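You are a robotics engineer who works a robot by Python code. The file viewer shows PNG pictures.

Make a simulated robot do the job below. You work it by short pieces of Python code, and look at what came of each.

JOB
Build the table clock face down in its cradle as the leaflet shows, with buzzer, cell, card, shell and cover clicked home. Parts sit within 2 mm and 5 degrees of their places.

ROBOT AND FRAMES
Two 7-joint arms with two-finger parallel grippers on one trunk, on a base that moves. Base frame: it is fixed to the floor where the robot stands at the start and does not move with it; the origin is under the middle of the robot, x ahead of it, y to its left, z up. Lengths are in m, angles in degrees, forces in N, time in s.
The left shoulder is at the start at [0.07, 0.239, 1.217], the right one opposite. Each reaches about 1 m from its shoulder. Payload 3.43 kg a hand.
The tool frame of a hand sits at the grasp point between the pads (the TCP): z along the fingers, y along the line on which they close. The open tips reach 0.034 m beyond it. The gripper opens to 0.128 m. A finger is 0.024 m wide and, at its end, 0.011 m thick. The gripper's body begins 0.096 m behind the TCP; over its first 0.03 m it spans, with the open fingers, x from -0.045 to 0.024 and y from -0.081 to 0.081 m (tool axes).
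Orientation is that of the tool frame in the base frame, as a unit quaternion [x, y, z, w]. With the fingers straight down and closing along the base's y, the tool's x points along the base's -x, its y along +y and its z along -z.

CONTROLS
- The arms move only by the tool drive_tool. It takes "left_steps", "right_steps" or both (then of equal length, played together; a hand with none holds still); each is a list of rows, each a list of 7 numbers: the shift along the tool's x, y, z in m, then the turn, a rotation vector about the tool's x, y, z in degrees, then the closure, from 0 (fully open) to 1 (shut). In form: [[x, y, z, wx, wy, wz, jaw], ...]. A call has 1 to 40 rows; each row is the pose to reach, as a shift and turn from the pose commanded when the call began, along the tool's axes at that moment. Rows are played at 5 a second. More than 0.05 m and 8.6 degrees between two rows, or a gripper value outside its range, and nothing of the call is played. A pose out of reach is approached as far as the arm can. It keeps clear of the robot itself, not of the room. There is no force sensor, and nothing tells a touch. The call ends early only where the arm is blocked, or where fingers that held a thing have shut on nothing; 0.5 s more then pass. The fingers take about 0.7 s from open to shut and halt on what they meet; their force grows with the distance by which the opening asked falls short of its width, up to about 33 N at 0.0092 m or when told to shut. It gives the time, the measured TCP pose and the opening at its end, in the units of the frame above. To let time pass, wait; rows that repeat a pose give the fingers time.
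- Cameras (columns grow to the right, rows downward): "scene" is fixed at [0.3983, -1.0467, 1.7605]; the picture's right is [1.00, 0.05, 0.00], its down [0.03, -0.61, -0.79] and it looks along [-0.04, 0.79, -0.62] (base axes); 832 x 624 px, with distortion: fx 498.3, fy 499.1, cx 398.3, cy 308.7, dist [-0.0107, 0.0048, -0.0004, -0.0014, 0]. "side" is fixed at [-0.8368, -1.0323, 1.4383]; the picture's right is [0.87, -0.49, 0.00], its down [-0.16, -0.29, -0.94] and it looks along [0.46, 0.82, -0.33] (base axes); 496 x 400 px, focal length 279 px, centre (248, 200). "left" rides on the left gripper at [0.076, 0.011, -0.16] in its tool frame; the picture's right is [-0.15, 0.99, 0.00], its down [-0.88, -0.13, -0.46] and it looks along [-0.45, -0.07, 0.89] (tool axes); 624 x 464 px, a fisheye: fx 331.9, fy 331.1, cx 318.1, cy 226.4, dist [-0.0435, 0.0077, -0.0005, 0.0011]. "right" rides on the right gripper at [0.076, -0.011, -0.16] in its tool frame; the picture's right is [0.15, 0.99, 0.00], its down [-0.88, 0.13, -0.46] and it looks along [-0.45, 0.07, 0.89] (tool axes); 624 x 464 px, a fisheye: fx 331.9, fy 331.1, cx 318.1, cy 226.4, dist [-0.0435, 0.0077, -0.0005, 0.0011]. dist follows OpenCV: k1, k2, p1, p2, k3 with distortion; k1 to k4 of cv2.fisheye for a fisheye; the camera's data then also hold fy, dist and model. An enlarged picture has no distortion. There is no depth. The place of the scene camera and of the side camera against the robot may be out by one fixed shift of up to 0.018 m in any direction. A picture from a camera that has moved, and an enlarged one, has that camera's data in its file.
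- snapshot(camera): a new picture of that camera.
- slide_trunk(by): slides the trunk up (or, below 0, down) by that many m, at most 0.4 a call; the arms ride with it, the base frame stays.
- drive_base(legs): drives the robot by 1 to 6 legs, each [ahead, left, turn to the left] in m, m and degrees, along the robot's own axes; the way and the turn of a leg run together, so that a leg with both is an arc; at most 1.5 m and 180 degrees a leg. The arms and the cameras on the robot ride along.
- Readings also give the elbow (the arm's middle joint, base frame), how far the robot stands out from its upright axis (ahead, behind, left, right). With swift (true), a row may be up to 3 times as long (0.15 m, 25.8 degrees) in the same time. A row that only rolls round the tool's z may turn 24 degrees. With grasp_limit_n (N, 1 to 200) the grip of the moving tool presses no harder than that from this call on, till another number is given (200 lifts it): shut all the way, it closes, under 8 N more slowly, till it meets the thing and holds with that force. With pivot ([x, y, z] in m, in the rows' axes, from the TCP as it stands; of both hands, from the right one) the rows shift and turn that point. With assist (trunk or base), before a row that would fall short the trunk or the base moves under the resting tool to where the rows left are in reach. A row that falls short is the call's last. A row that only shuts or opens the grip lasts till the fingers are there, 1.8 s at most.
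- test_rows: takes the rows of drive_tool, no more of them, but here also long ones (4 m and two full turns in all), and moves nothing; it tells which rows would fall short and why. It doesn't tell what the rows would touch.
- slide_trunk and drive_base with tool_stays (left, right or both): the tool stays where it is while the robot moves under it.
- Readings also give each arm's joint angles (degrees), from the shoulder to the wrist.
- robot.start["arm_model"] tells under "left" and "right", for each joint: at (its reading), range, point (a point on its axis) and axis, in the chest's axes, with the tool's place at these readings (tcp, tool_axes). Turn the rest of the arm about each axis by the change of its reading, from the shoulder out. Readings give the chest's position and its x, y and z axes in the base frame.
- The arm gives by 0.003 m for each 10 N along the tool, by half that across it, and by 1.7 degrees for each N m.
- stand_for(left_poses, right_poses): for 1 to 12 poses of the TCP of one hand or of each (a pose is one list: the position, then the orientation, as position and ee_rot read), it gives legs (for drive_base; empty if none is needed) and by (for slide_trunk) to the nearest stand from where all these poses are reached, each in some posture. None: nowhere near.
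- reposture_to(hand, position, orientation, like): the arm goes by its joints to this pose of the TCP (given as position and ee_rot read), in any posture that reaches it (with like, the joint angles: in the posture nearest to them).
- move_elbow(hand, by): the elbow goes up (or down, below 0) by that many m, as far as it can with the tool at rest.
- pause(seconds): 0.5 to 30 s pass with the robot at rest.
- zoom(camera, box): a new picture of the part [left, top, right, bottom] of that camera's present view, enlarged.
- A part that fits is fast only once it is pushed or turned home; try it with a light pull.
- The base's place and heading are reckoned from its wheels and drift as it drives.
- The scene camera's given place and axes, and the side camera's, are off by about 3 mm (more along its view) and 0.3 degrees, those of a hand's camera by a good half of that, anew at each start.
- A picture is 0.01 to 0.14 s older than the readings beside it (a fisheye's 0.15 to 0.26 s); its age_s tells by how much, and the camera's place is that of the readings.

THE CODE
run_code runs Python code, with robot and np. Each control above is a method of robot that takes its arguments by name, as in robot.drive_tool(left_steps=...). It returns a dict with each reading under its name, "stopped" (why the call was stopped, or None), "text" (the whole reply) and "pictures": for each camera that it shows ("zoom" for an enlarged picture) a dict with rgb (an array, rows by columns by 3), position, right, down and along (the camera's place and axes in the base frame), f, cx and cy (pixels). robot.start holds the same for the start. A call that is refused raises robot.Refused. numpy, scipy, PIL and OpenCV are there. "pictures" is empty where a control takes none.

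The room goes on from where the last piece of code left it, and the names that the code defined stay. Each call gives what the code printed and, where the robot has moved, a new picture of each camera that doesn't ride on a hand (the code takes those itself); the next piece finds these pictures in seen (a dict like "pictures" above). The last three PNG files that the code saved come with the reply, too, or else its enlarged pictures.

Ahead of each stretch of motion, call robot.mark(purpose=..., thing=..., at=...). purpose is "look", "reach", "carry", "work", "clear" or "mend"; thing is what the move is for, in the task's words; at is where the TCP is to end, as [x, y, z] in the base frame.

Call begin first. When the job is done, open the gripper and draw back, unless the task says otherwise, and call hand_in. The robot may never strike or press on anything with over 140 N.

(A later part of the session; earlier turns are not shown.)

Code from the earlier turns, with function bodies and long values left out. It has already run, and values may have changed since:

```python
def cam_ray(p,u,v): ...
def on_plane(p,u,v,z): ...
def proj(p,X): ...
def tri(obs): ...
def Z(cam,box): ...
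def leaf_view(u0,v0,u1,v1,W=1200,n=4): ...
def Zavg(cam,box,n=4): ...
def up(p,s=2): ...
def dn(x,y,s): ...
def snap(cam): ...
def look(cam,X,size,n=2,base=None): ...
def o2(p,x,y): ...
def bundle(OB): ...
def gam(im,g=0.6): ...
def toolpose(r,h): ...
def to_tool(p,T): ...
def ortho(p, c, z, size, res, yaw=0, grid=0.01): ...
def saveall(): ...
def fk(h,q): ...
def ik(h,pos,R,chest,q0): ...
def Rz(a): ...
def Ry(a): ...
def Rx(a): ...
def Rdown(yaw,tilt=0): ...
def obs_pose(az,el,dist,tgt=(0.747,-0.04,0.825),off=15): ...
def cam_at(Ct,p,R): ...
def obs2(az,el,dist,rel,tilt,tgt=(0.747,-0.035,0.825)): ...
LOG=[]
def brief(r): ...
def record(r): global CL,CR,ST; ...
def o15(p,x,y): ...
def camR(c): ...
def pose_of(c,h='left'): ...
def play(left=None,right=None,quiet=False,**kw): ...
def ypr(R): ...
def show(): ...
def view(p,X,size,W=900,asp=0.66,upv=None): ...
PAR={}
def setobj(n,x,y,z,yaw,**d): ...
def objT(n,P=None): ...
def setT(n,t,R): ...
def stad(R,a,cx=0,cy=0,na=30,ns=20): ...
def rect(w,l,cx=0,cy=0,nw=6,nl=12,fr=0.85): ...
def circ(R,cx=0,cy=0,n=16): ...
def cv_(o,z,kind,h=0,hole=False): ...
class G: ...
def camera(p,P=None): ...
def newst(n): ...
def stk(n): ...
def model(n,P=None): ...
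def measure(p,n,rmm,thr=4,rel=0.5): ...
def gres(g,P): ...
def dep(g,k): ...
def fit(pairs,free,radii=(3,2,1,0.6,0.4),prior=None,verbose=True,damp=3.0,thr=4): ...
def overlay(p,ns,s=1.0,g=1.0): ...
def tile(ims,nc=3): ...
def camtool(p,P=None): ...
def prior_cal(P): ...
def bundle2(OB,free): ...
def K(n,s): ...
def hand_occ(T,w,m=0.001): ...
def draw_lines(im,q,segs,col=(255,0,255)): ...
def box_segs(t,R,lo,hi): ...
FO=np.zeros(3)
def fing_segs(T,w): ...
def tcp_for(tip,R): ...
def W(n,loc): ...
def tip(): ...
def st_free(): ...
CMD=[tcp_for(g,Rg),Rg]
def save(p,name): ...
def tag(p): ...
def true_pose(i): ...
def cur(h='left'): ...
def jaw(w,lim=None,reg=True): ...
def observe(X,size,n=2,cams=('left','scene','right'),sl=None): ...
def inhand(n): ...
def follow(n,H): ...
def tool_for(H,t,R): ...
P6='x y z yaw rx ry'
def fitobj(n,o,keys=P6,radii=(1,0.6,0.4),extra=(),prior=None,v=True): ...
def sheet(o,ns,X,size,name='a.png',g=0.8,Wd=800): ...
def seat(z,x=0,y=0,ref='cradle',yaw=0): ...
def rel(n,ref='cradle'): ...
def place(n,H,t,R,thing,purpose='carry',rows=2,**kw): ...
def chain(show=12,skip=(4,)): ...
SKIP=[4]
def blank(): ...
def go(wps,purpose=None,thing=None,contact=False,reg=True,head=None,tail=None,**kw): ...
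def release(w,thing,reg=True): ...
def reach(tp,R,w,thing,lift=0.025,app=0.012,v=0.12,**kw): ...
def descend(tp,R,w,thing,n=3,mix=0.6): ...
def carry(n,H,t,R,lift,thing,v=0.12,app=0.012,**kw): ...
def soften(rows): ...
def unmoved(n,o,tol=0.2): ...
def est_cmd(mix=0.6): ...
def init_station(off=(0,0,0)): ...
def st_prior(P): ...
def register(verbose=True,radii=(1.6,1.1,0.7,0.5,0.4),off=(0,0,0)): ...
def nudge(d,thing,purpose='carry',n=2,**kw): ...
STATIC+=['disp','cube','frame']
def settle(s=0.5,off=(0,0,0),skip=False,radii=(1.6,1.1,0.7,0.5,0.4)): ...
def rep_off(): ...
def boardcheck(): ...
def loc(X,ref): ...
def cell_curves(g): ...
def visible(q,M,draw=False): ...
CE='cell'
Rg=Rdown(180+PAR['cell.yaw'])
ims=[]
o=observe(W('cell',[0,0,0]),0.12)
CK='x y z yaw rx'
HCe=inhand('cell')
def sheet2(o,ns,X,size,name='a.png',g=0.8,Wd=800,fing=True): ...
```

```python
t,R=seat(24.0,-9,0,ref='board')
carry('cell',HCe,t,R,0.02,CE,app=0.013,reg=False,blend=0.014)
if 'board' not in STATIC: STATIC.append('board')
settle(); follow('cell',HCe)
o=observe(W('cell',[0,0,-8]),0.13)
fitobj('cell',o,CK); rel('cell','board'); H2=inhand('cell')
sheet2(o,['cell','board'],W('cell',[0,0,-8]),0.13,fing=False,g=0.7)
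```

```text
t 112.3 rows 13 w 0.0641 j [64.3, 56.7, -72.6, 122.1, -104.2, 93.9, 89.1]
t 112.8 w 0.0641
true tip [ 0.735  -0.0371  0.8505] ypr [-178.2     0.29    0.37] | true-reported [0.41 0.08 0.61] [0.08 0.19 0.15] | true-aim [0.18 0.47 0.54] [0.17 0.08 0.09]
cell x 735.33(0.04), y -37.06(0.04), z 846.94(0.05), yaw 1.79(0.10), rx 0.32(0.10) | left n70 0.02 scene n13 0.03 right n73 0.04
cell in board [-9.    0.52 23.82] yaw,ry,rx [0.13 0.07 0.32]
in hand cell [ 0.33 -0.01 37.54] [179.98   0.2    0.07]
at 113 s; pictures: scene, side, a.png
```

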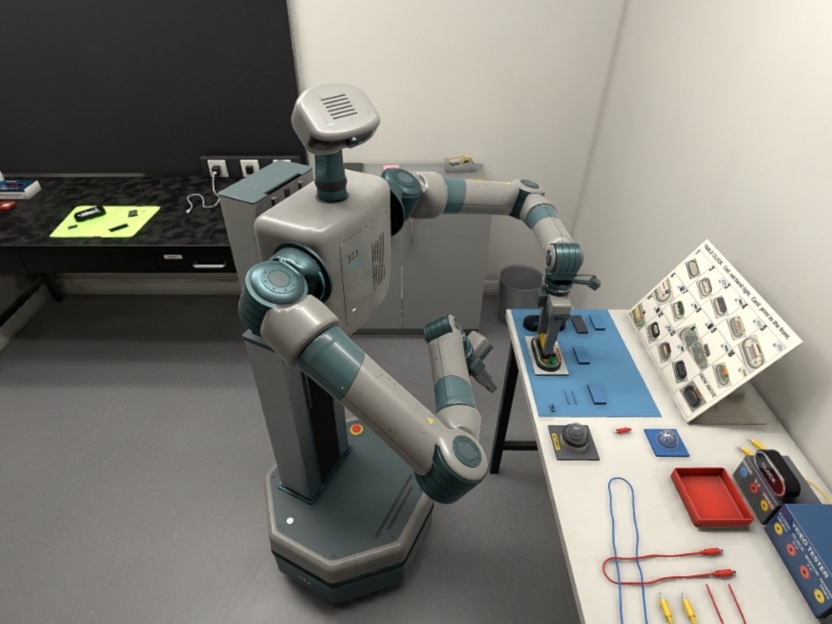

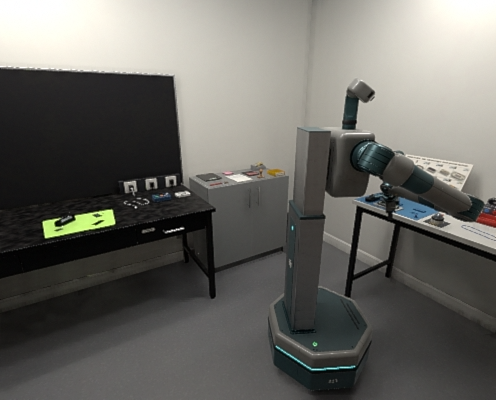

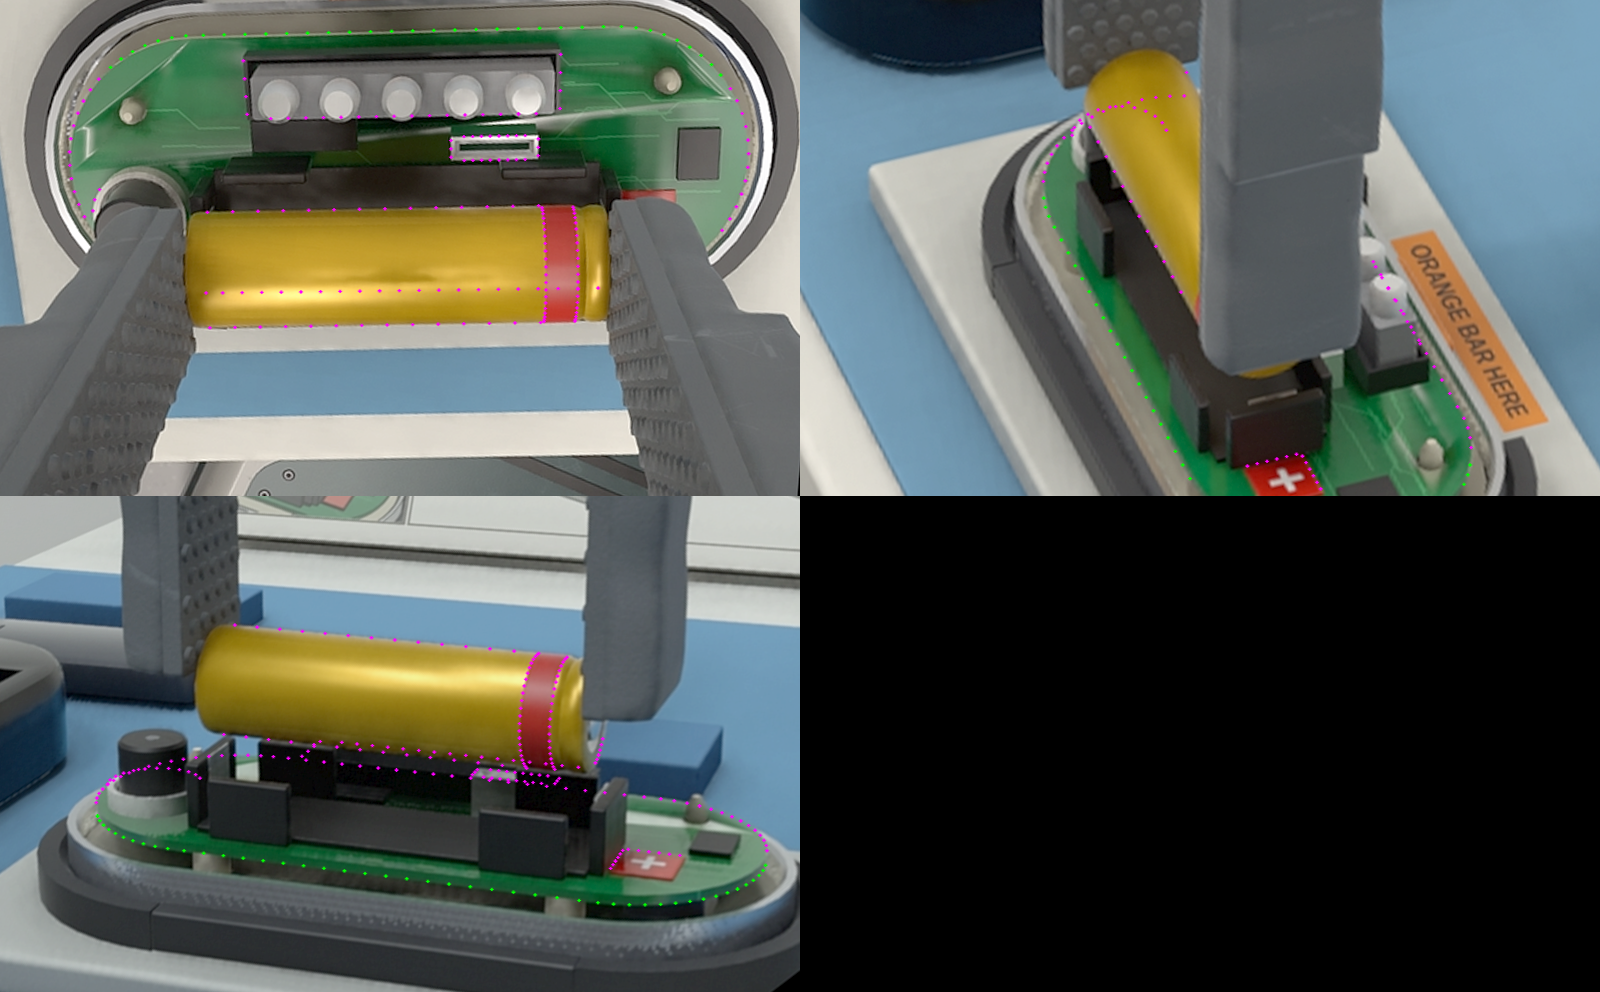

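```python
HCe=H2
STATIC.remove('board')
est_cmd(0.35); print((CMD[0]-cur()[0])*1e3)
p1,R1=tool_for(HCe,*seat(22.0,-9,0,ref='board')); p2,R2=tool_for(HCe,*seat(17.8,-9,0,ref='board'))
go([(p1,R1,None),(p2,R2,None)],'carry',CE,contact=True,n=4,blend=0.001,reg=True); follow('cell',HCe); SKIP.append(len(LOG))
o=observe(W('cell',[0,0,-4]),0.13)
fitobj('cell',o,CK); fitobj('board',o); rel('board'); rel('cell','board'); H2=inhand('cell')
sheet2(o,['cell'],W('cell',[0,0,-4]),0.11,fing=False,g=0.7)
```

```text
[-0.0583 -0.1358 -0.1538]
t 114.1 rows 4 w 0.0641 j [63.5, 57.0, -72.7, 122.0, -104.8, 92.8, 88.7]
true tip [ 0.7354 -0.0371  0.8444] ypr [-178.25    0.19   -0.17] | true-reported [ 0.88 -0.21 -0.14] [-0.04  0.07 -0.  ] | true-aim [ 0.37  0.56 -0.05] [-0.24 -0.02  0.07]
cell x 735.69(0.05), y -37.12(0.05), z 840.87(0.05), yaw 1.70(0.11), rx -0.25(0.11) | left n70 0.02 scene n12 0.02 right n67 0.06
board x 744.30(0.04), y -36.93(0.05), z 822.76(0.06), yaw 1.48(0.08), rx -0.21(0.07), ry -0.68(0.16) | left n82 0.10 scene n39 0.11 right n87 0.25
board in cradle [-0.13  0.41 14.92] yaw,ry,rx [-0.64 -0.67 -0.24]
cell in board [-8.4  -0.04 18.21] yaw,ry,rx [ 0.23  0.67 -0.02]
in hand cell [ 0.27  0.04 37.51] [179.95   0.22   0.1 ]
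at 114 s; pictures: scene, side, a.png
```

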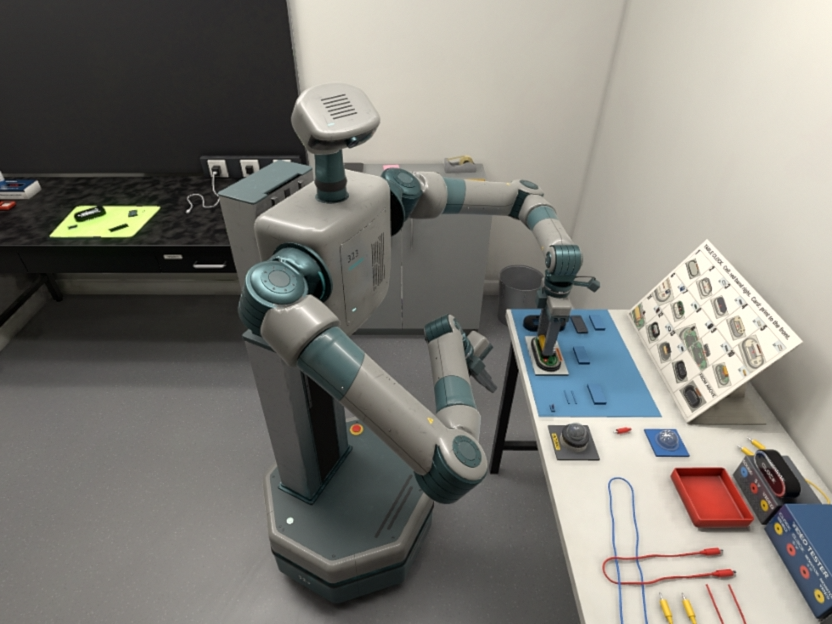

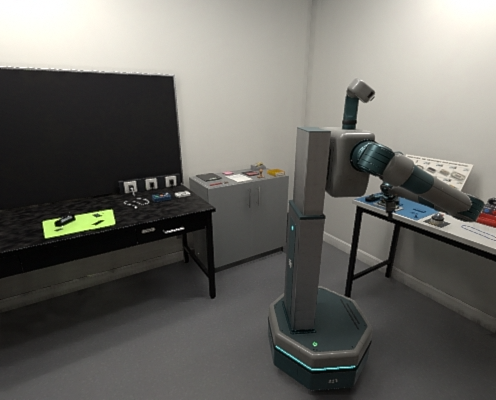

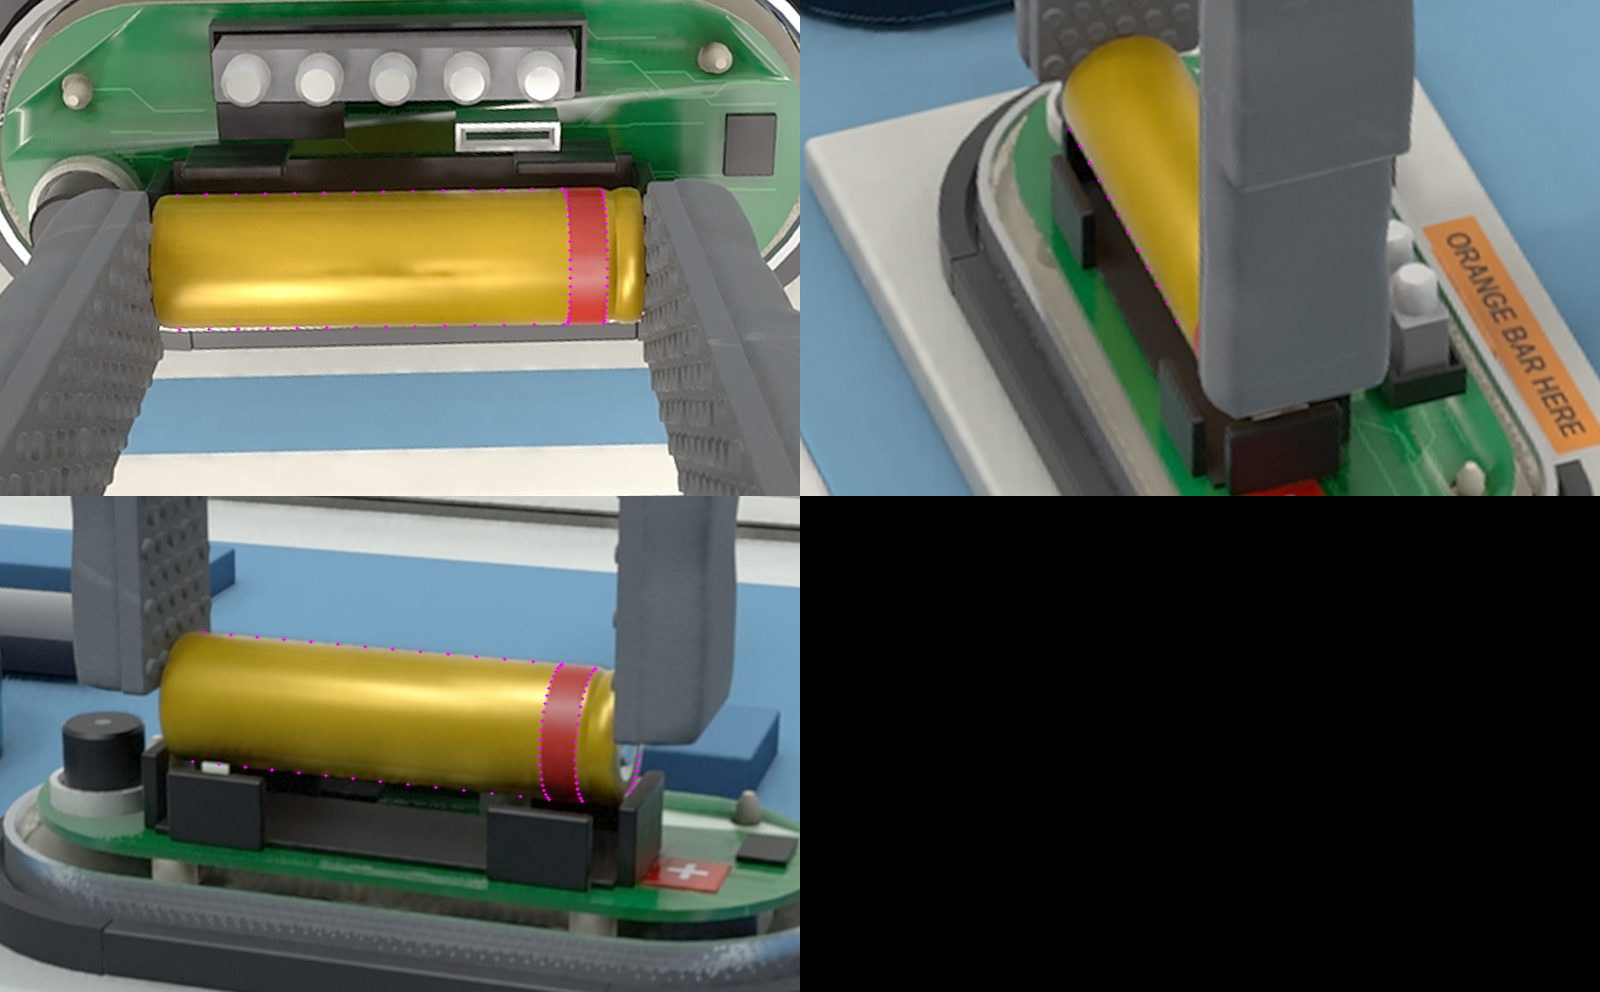

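```python
def cell_occ(m=0.6):
    t,R=objT('cell'); out=[]
    for a in (0,30,60):
        r=(9.1+m)/1e3*0.85
        out.append((t,R@Ry(a),np.array([-r,-0.0335,-r]),np.array([r,0.0335,r])))
    return out
def top_occ():
    t,R=objT('board')
    return [(t,R,np.array([.0115,-.0245,.0052]),np.array([.0195,.0245,.018])),(t,R,np.array([-.012,.041,.0042]),np.array([-.002,.051,.012])),(t,R,np.array([-.0205,-.036,.001]),np.array([.002,.036,.0105]))]
def masked(o,occ):
    return {c:dict(p,occ=list(p['occ'])+occ) for c,p in o.items()}
def fitboard(o,keys=P6,radii=(1,0.6,0.4,0.3),extra=[]):
    om=masked(o,cell_occ()+top_occ()+extra); fitobj('board',om,keys,radii=radii); rel('board'); return om
ob=observe(W('board',[0,0,3]),0.14)
om=fitboard(ob); fitobj('cell',o,CK); rel('cell','board')
sheet2(om,['board'],W('board',[0,0,3]),0.13,fing=False,g=0.7)
```

```text
board x 744.27(0.05), y -36.89(0.05), z 822.87(0.08), yaw 1.32(0.10), rx -0.13(0.11), ry -0.49(0.23) | left n53 0.05 scene n31 0.15 right n35 0.15
board in cradle [-0.15  0.45 15.03] yaw,ry,rx [-0.8  -0.49 -0.14]
cell x 735.69(0.05), y -37.12(0.05), z 840.87(0.05), yaw 1.70(0.11), rx -0.25(0.11) | left n70 0.02 scene n12 0.02 right n67 0.06
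cell in board [-8.43 -0.07 18.08] yaw,ry,rx [ 0.39  0.48 -0.11]
at 114 s; pictures: a.png
```

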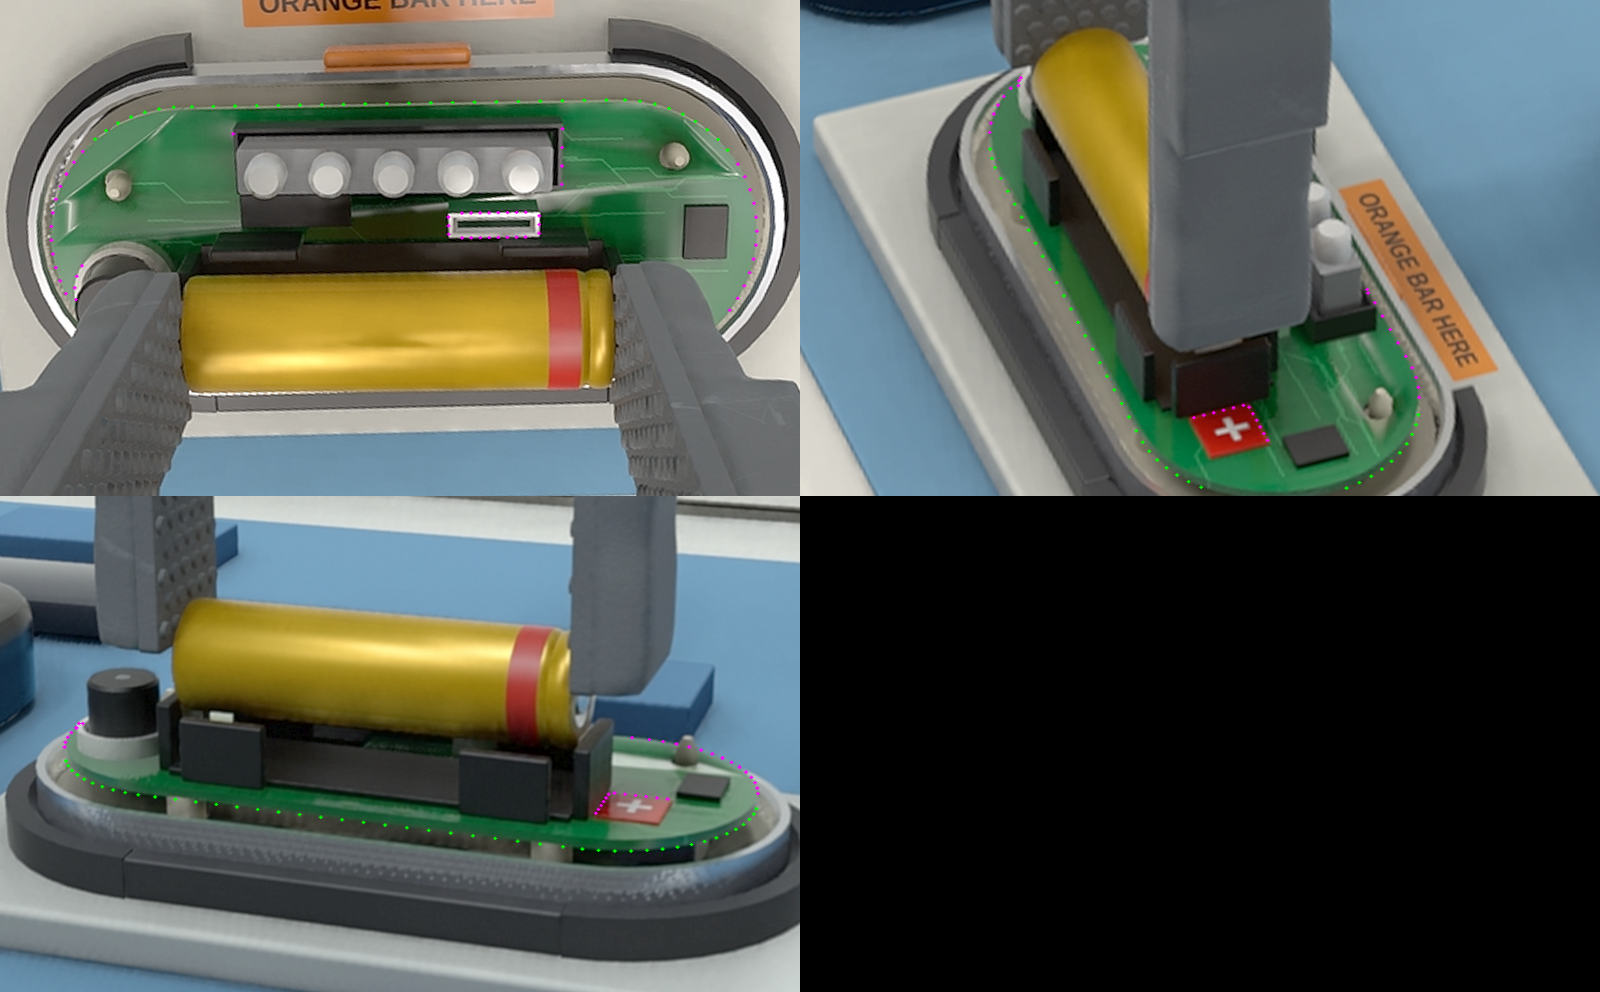

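```python
PAR['board.z']=823.05; PAR['board.rx']=0; PAR['board.ry']=0
nudge([-0.4,-0.3,-8.6],CE,'carry',n=5,reg=False)
settle(skip=True); follow('cell',HCe)
o=observe(W('cell',[0,0,-4]),0.14)
fitobj('cell',o,CK,radii=(1.5,1,0.6,0.4)); om=fitboard(o,'x y z yaw'); rel('cell','board'); H2=inhand('cell')
sheet2(o,['cell'],W('cell',[0,0,-2]),0.11,fing=False,g=0.7)
```

```text
t 115.4 rows 5 w 0.0641 j [62.8, 56.7, -72.9, 121.6, -105.7, 92.4, 88.7]
t 115.9 w 0.0641
true tip [ 0.7347 -0.0375  0.8375] ypr [-178.15    0.17   -0.06] | true-reported [-1.57 -0.1   0.98] [-0.02  0.18  0.05] | true-aim [0.05 0.4  1.6 ] [-0.13 -0.03  0.17]
cell x 735.03(0.05), y -37.55(0.05), z 833.98(0.06), yaw 1.76(0.15), rx -0.22(0.16) | left n62 0.02 scene n20 0.07 right n49 0.08
board x 744.03(0.05), y -37.25(0.04), z 822.85(0.07), yaw 1.42(0.10) | left n50 0.04 scene n27 0.17 right n32 0.11
board in cradle [-0.41  0.1  15.01] yaw,ry,rx [-0.7  0.  -0. ]
cell in board [-9.   -0.07 11.13] yaw,ry,rx [ 0.34 -0.03 -0.22]
in hand cell [ 0.25  0.05 37.48] [-179.99    0.31    0.21]
at 116 s; pictures: scene, side, a.png
```

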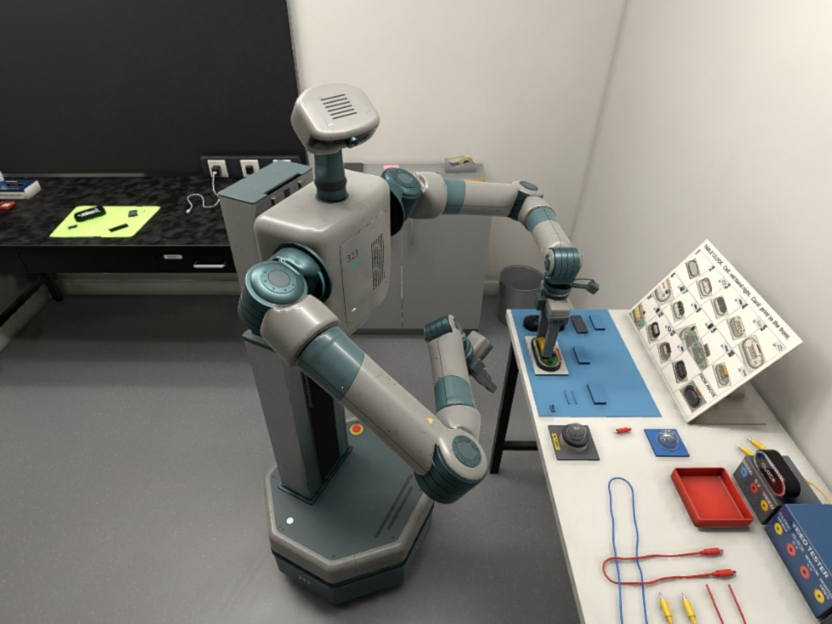

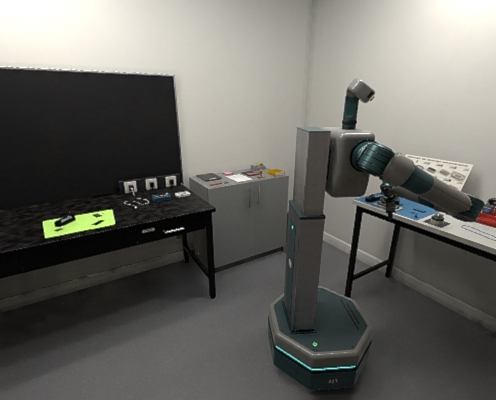

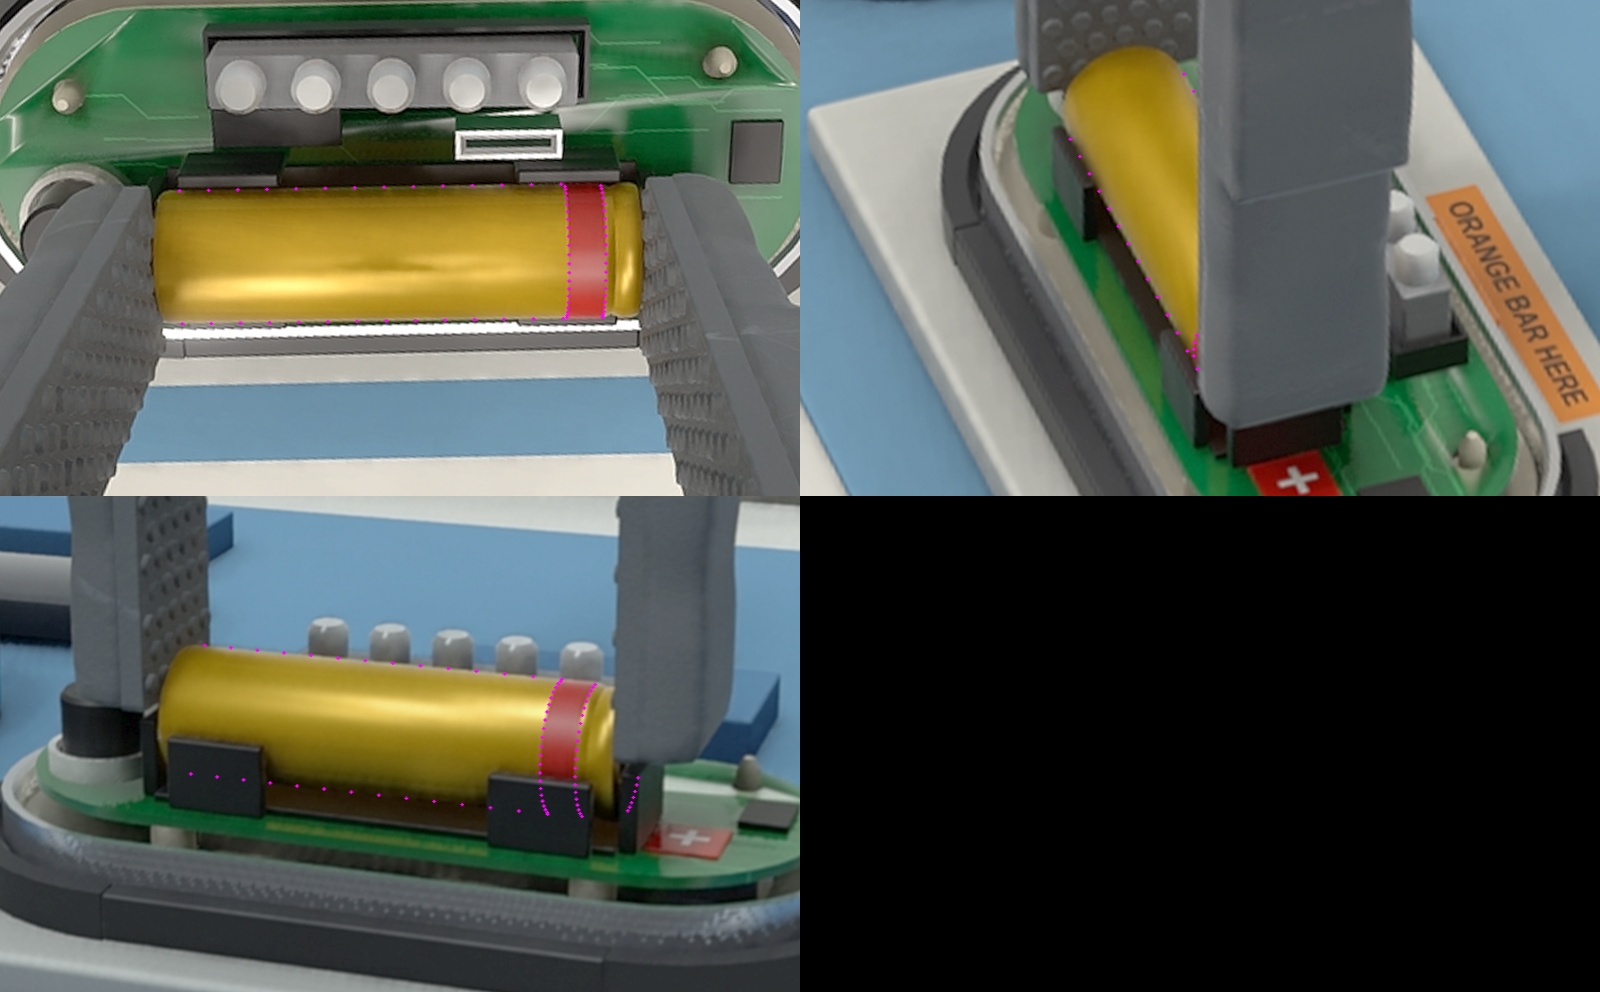

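```python
nudge([0,0,-3.0],CE,'work',n=3,reg=False)
settle(skip=True); follow('cell',HCe)
o=observe(W('cell',[0,0,-4]),0.14)
fitobj('cell',o,CK,radii=(1.5,1,0.6,0.4)); om=fitboard(o,'x y z yaw'); rel('cell','board'); H2=inhand('cell')
sheet2(o,['cell'],W('cell',[0,0,-2]),0.11,fing=False,g=0.7)
```

```text
t 116.7 rows 3 w 0.0641 j [62.7, 56.6, -73.0, 121.4, -105.7, 92.4, 88.5]
t 117.2 w 0.0641
true tip [ 0.7349 -0.0377  0.8365] ypr [-178.28    0.36    0.1 ] | true-reported [-0.43 -1.12  1.21] [-0.02  0.23  0.  ] | true-aim [0.24 0.27 3.64] [0.04 0.15 0.04]
cell x 735.18(0.05), y -37.68(0.04), z 833.09(0.06), yaw 1.75(0.13), rx -0.17(0.16) | left n86 0.04 scene n13 0.07 right n45 0.07
board x 744.09(0.05), y -37.40(0.04), z 822.70(0.06), yaw 1.44(0.09) | left n50 0.03 scene n27 0.12 right n32 0.12
board in cradle [-0.36 -0.05 14.86] yaw,ry,rx [-0.68  0.   -0.  ]
cell in board [-8.91 -0.05 10.39] yaw,ry,rx [ 0.31  0.16 -0.17]
in hand cell [ 0.28  0.02 37.42] [-179.96    0.23    0.29]
at 117 s; pictures: scene, side, a.png
```

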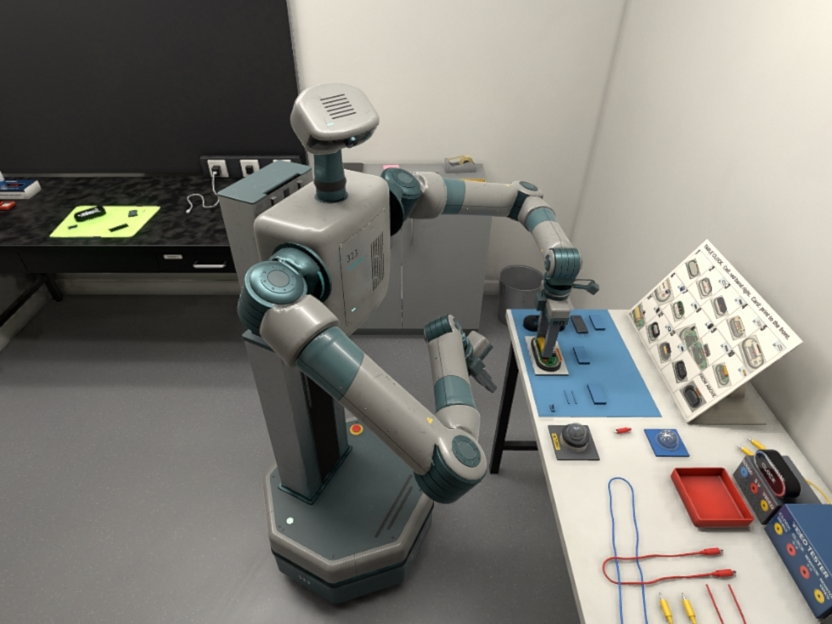

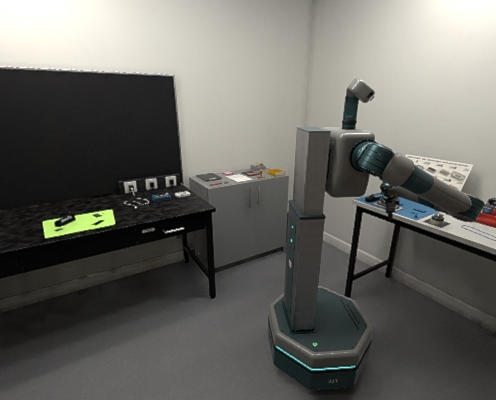

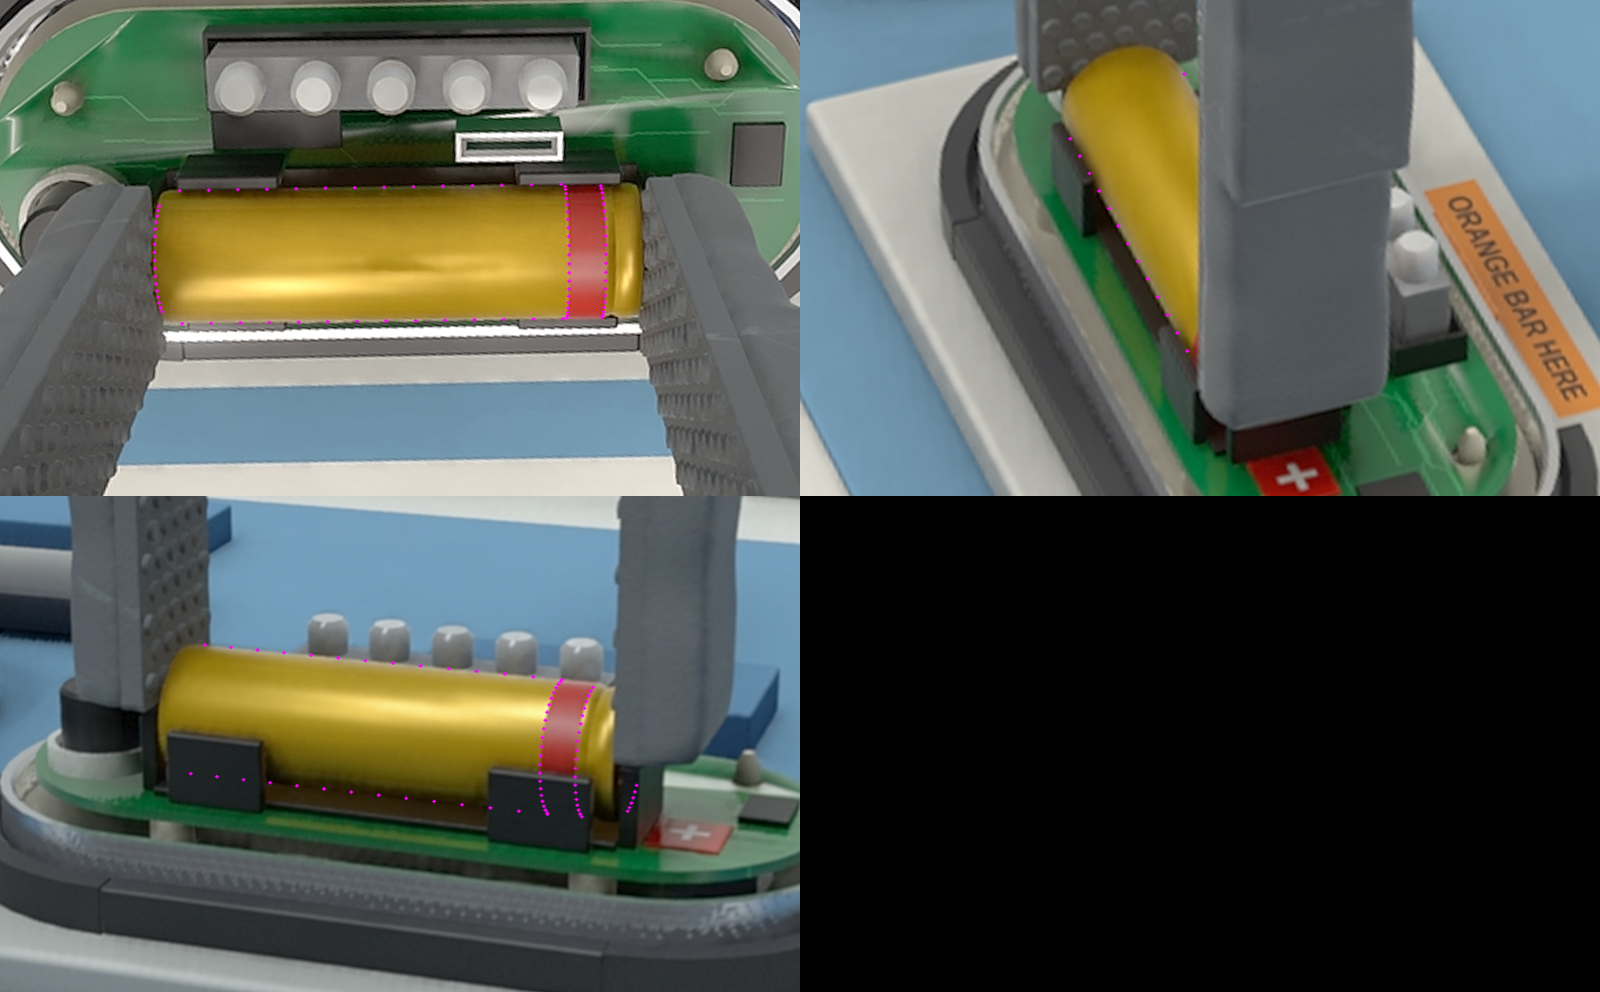

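```python
nudge([0,0,-2.0],CE,'work',n=2,reg=False)
settle(skip=True); follow('cell',HCe)
o=observe(W('cell',[0,0,-4]),0.14)
fitobj('cell',o,CK,radii=(1.5,1,0.6,0.4)); om=fitboard(o,'x y z yaw'); rel('cell','board'); H2=inhand('cell')
sheet2(o,['cell'],W('cell',[0,0,-2]),0.11,fing=False,g=0.6)
```

```text
t 117.8 rows 2 w 0.0641 j [62.7, 56.6, -73.0, 121.2, -105.7, 92.3, 88.4]
t 118.3 w 0.0641
true tip [ 0.7349 -0.0377  0.8364] ypr [-178.23    0.29    0.08] | true-reported [-0.49 -1.11  1.2 ] [-0.05  0.18  0.06] | true-aim [0.24 0.24 5.51] [0.02 0.08 0.09]
cell x 735.19(0.05), y -37.69(0.05), z 832.97(0.06), yaw 1.68(0.13), rx -0.01(0.18) | left n87 0.03 scene n12 0.06 right n46 0.08
board x 744.12(0.05), y -37.43(0.04), z 822.74(0.07), yaw 1.44(0.10) | left n50 0.04 scene n27 0.10 right n32 0.18
board in cradle [-0.33 -0.08 14.9 ] yaw,ry,rx [-0.68  0.   -0.  ]
cell in board [-8.93 -0.04 10.23] yaw,ry,rx [ 0.24  0.08 -0.01]
in hand cell [ 0.25 -0.01 37.4 ] [179.98   0.28   0.15]
at 118 s; pictures: scene, side, a.png
```

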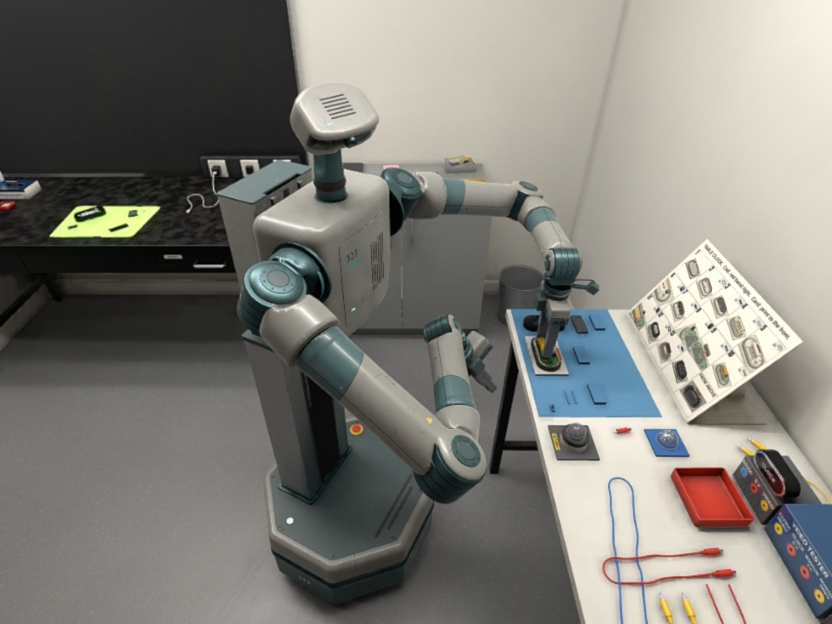

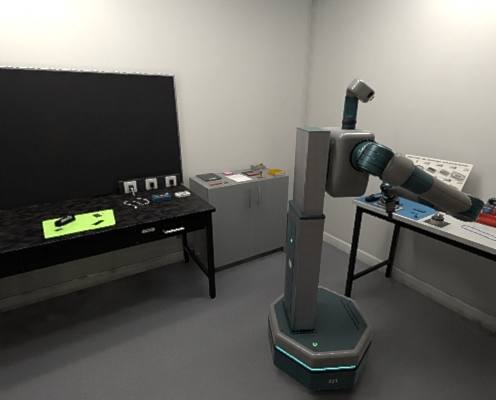

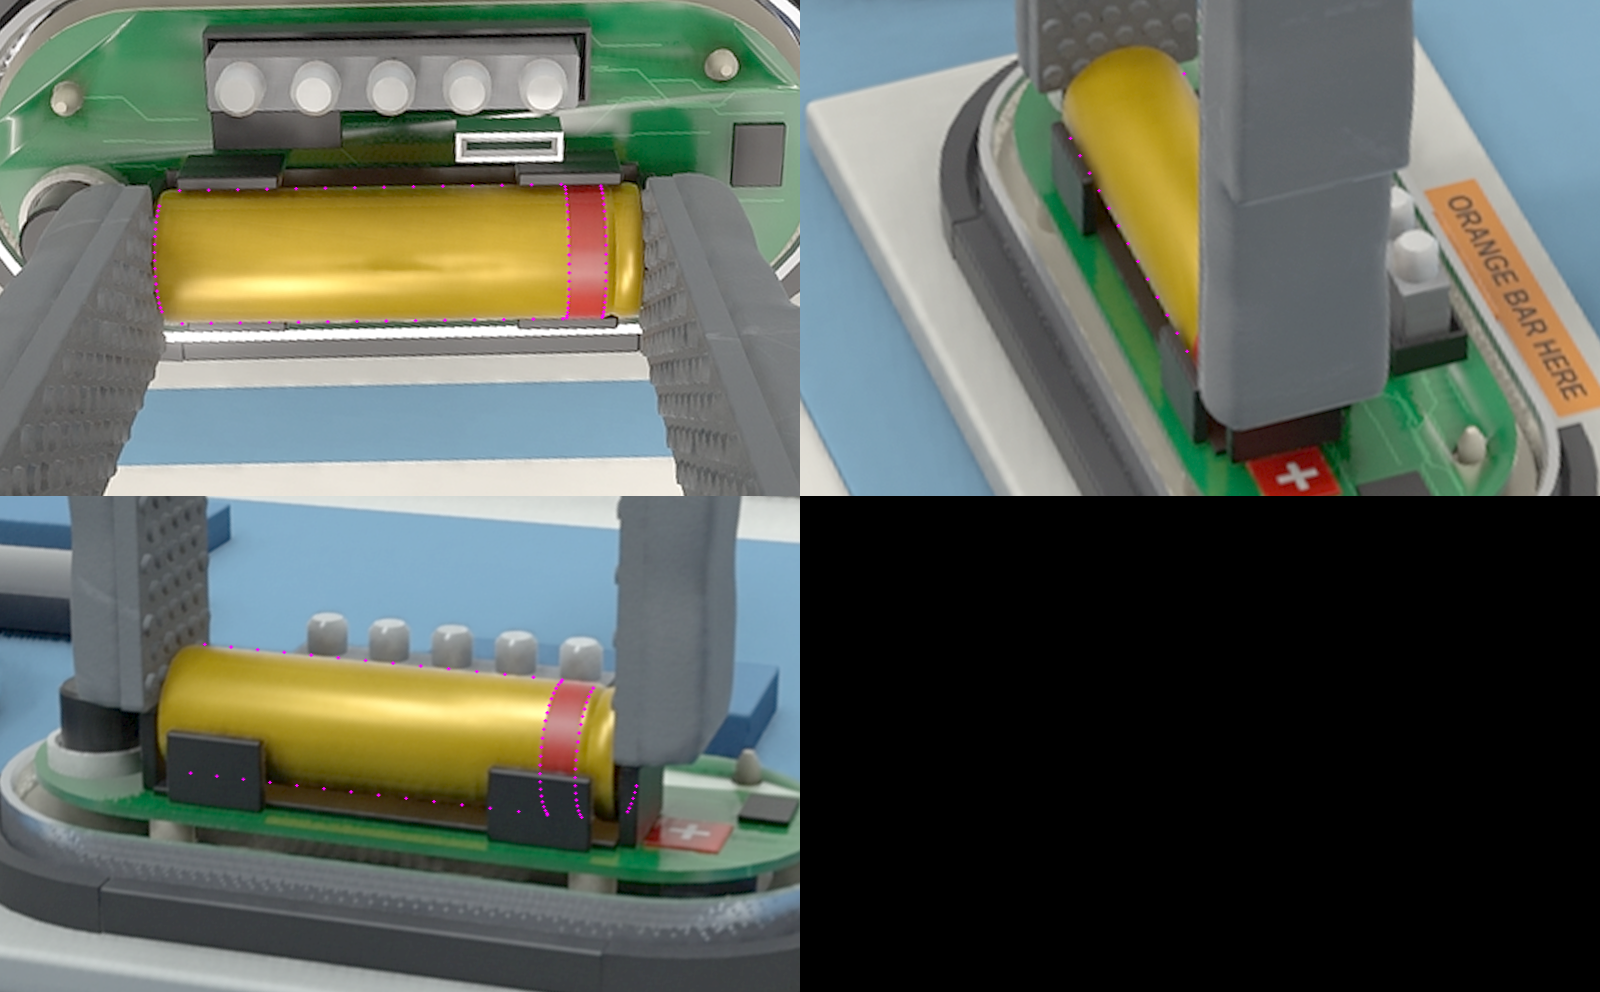

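```python
nudge([0,0,7.8],CE,'work',n=4,reg=False)
settle(skip=True); follow('cell',HCe)
o=observe(W('cell',[0,0,-4]),0.14)
fitobj('cell',o,CK,radii=(1.5,1,0.6,0.4)); PAR['board.z']=(PAR['cell.z']-10.3+823)/2
om=fitboard(o,P6,radii=(2,1.5,1,0.6,0.4)); rel('cell','board'); H2=inhand('cell')
sheet2(om,['board'],W('cell',[0,0,-2]),0.13,fing=False,g=0.6)
```

```text
t 119.5 rows 4 w 0.0641 j [62.7, 56.7, -72.9, 121.7, -105.7, 92.4, 88.8]
t 120.0 w 0.0641
true tip [ 0.7344 -0.0379  0.8373] ypr [-178.22    0.29   -0.22] | true-reported [ 0.57 -1.8   1.15] [-0.04  0.06  0.08] | true-aim [-0.22 -0.   -1.32] [-0.28  0.09  0.1 ]
right cam moved [ 1.0136 -0.4065  0.2266]
cell x 734.80(0.05), y -38.01(0.05), z 833.87(0.06), yaw 1.74(0.14), rx -0.21(0.21) | left n77 0.02 scene n10 0.04 right n41 0.08
board x 743.67(0.06), y -37.81(0.05), z 823.38(0.08), yaw 1.51(0.11), rx -0.40(0.11), ry -0.59(0.25) | left n48 0.03 scene n24 0.20 right n33 0.10
board in cradle [-0.79 -0.44 15.54] yaw,ry,rx [-0.61 -0.57 -0.42]
cell in board [-8.77 -0.04 10.57] yaw,ry,rx [0.23 0.67 0.21]
in hand cell [ 0.37  0.05 37.42] [179.95   0.23   0.03]
at 120 s; pictures: scene, side, a.png
```

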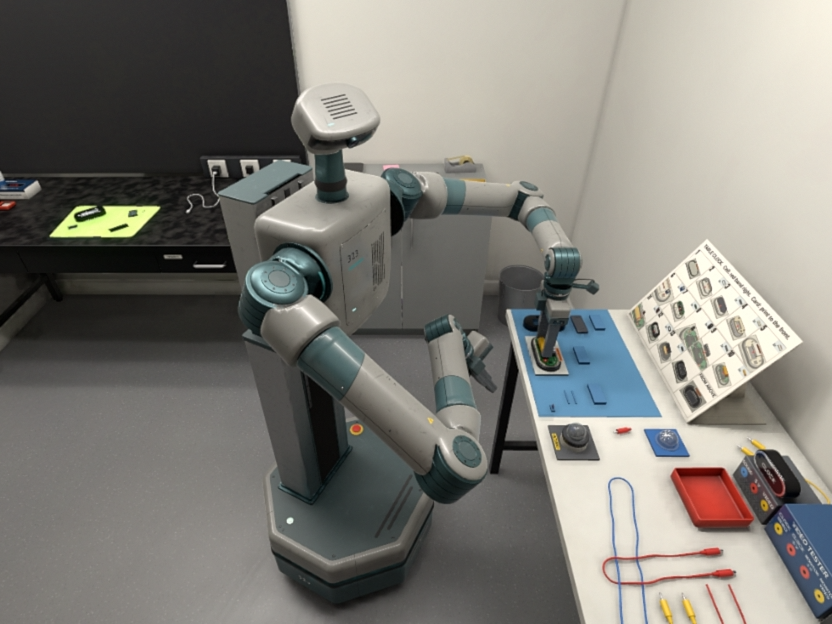

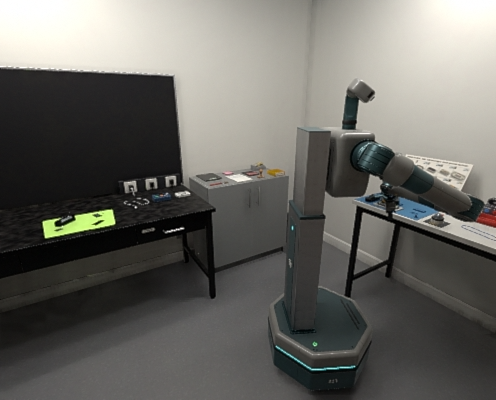

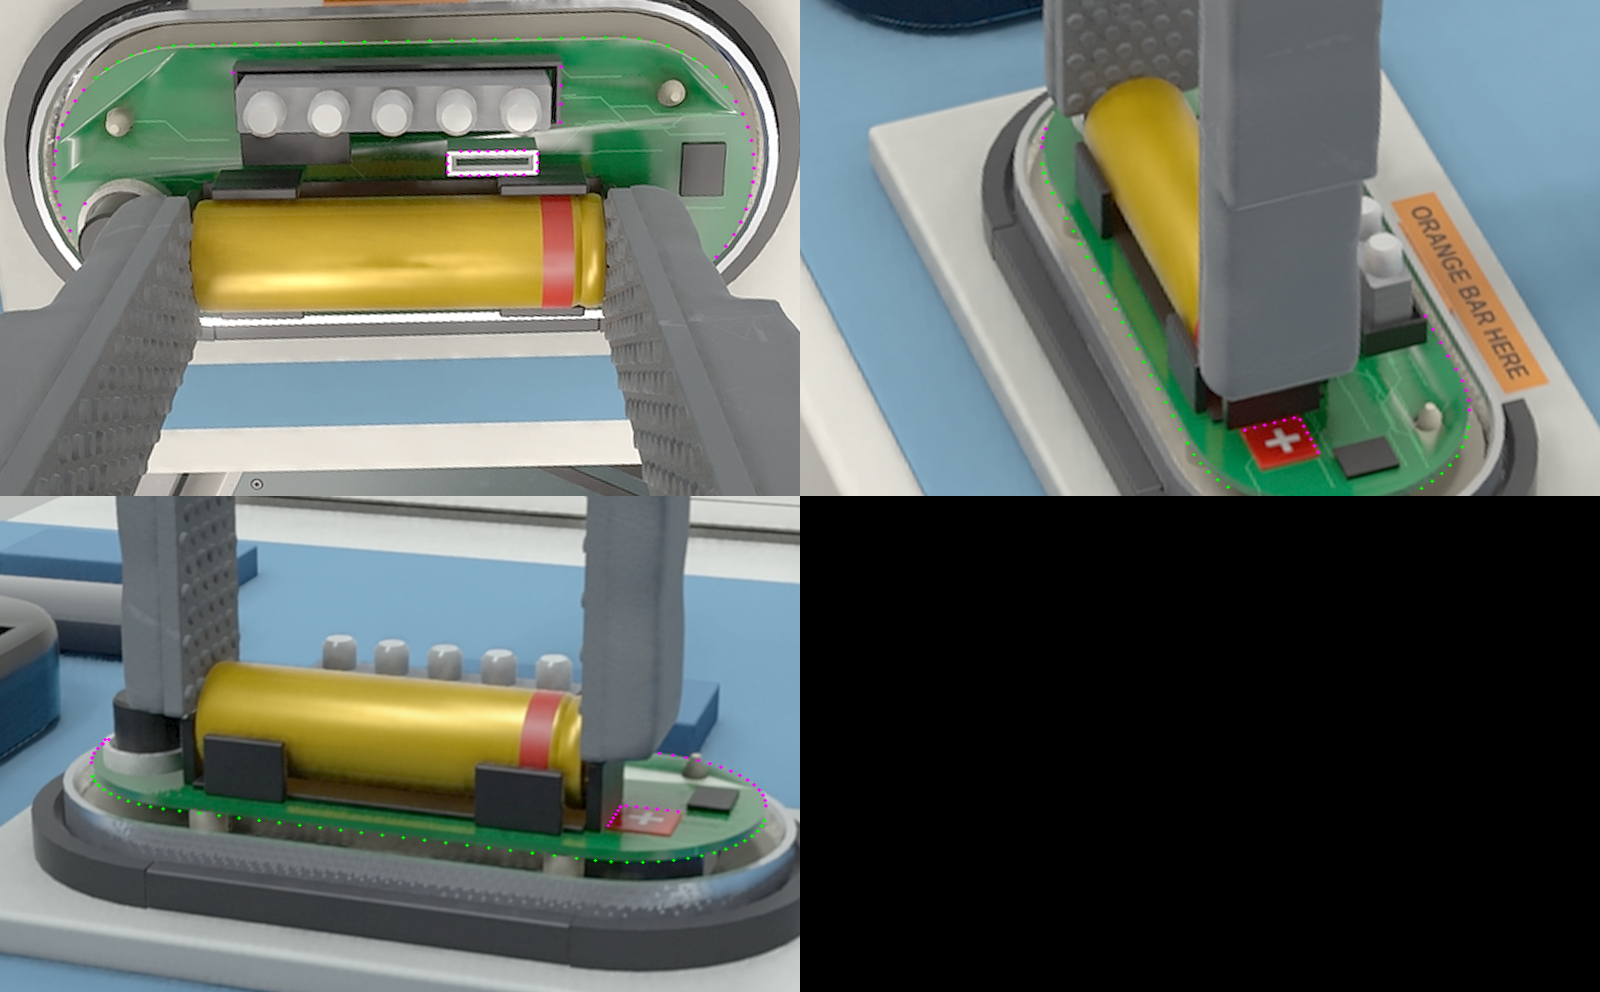

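```python
o_prev=o
nudge([0.4,0.3,1.2],CE,'work',n=2,reg=False)
settle(skip=True); follow('cell',HCe)
o=observe(W('cell',[0,0,-4]),0.14)
fitobj('cell',o,CK,radii=(1.5,1,0.6,0.4)); PAR['board.z']=(PAR['cell.z']-10.3+823.4)/2
om=fitboard(o,P6,radii=(2,1.5,1,0.6,0.4)); rel('cell','board'); H2=inhand('cell')
sheet2(om,['board'],W('cell',[0,0,-2]),0.13,fing=False,g=0.6)
```

```text
t 120.7 rows 2 w 0.0641 j [62.9, 56.7, -72.7, 121.7, -105.4, 92.5, 88.7]
t 121.2 w 0.0641
true tip [ 0.735  -0.038   0.8389] ypr [-178.22    0.27   -0.19] | true-reported [-0.39 -0.53  0.88] [-0.01  0.14 -0.05] | true-aim [-0.04 -0.39 -0.93] [-0.25  0.07  0.1 ]
cell x 735.34(0.05), y -38.08(0.05), z 835.46(0.06), yaw 1.75(0.14), rx -0.41(0.15) | left n65 0.02 scene n12 0.05 right n48 0.08
board x 744.28(0.06), y -37.84(0.05), z 825.05(0.07), yaw 1.29(0.12), rx -0.31(0.10), ry -0.49(0.25) | left n48 0.03 scene n26 0.07 right n31 0.07
board in cradle [-0.18 -0.5  17.21] yaw,ry,rx [-0.83 -0.48 -0.33]
cell in board [-8.86 -0.09 10.48] yaw,ry,rx [ 0.46  0.56 -0.09]
in hand cell [ 0.34  0.07 37.46] [179.97   0.22   0.25]
at 121 s; pictures: scene, side, a.png
```

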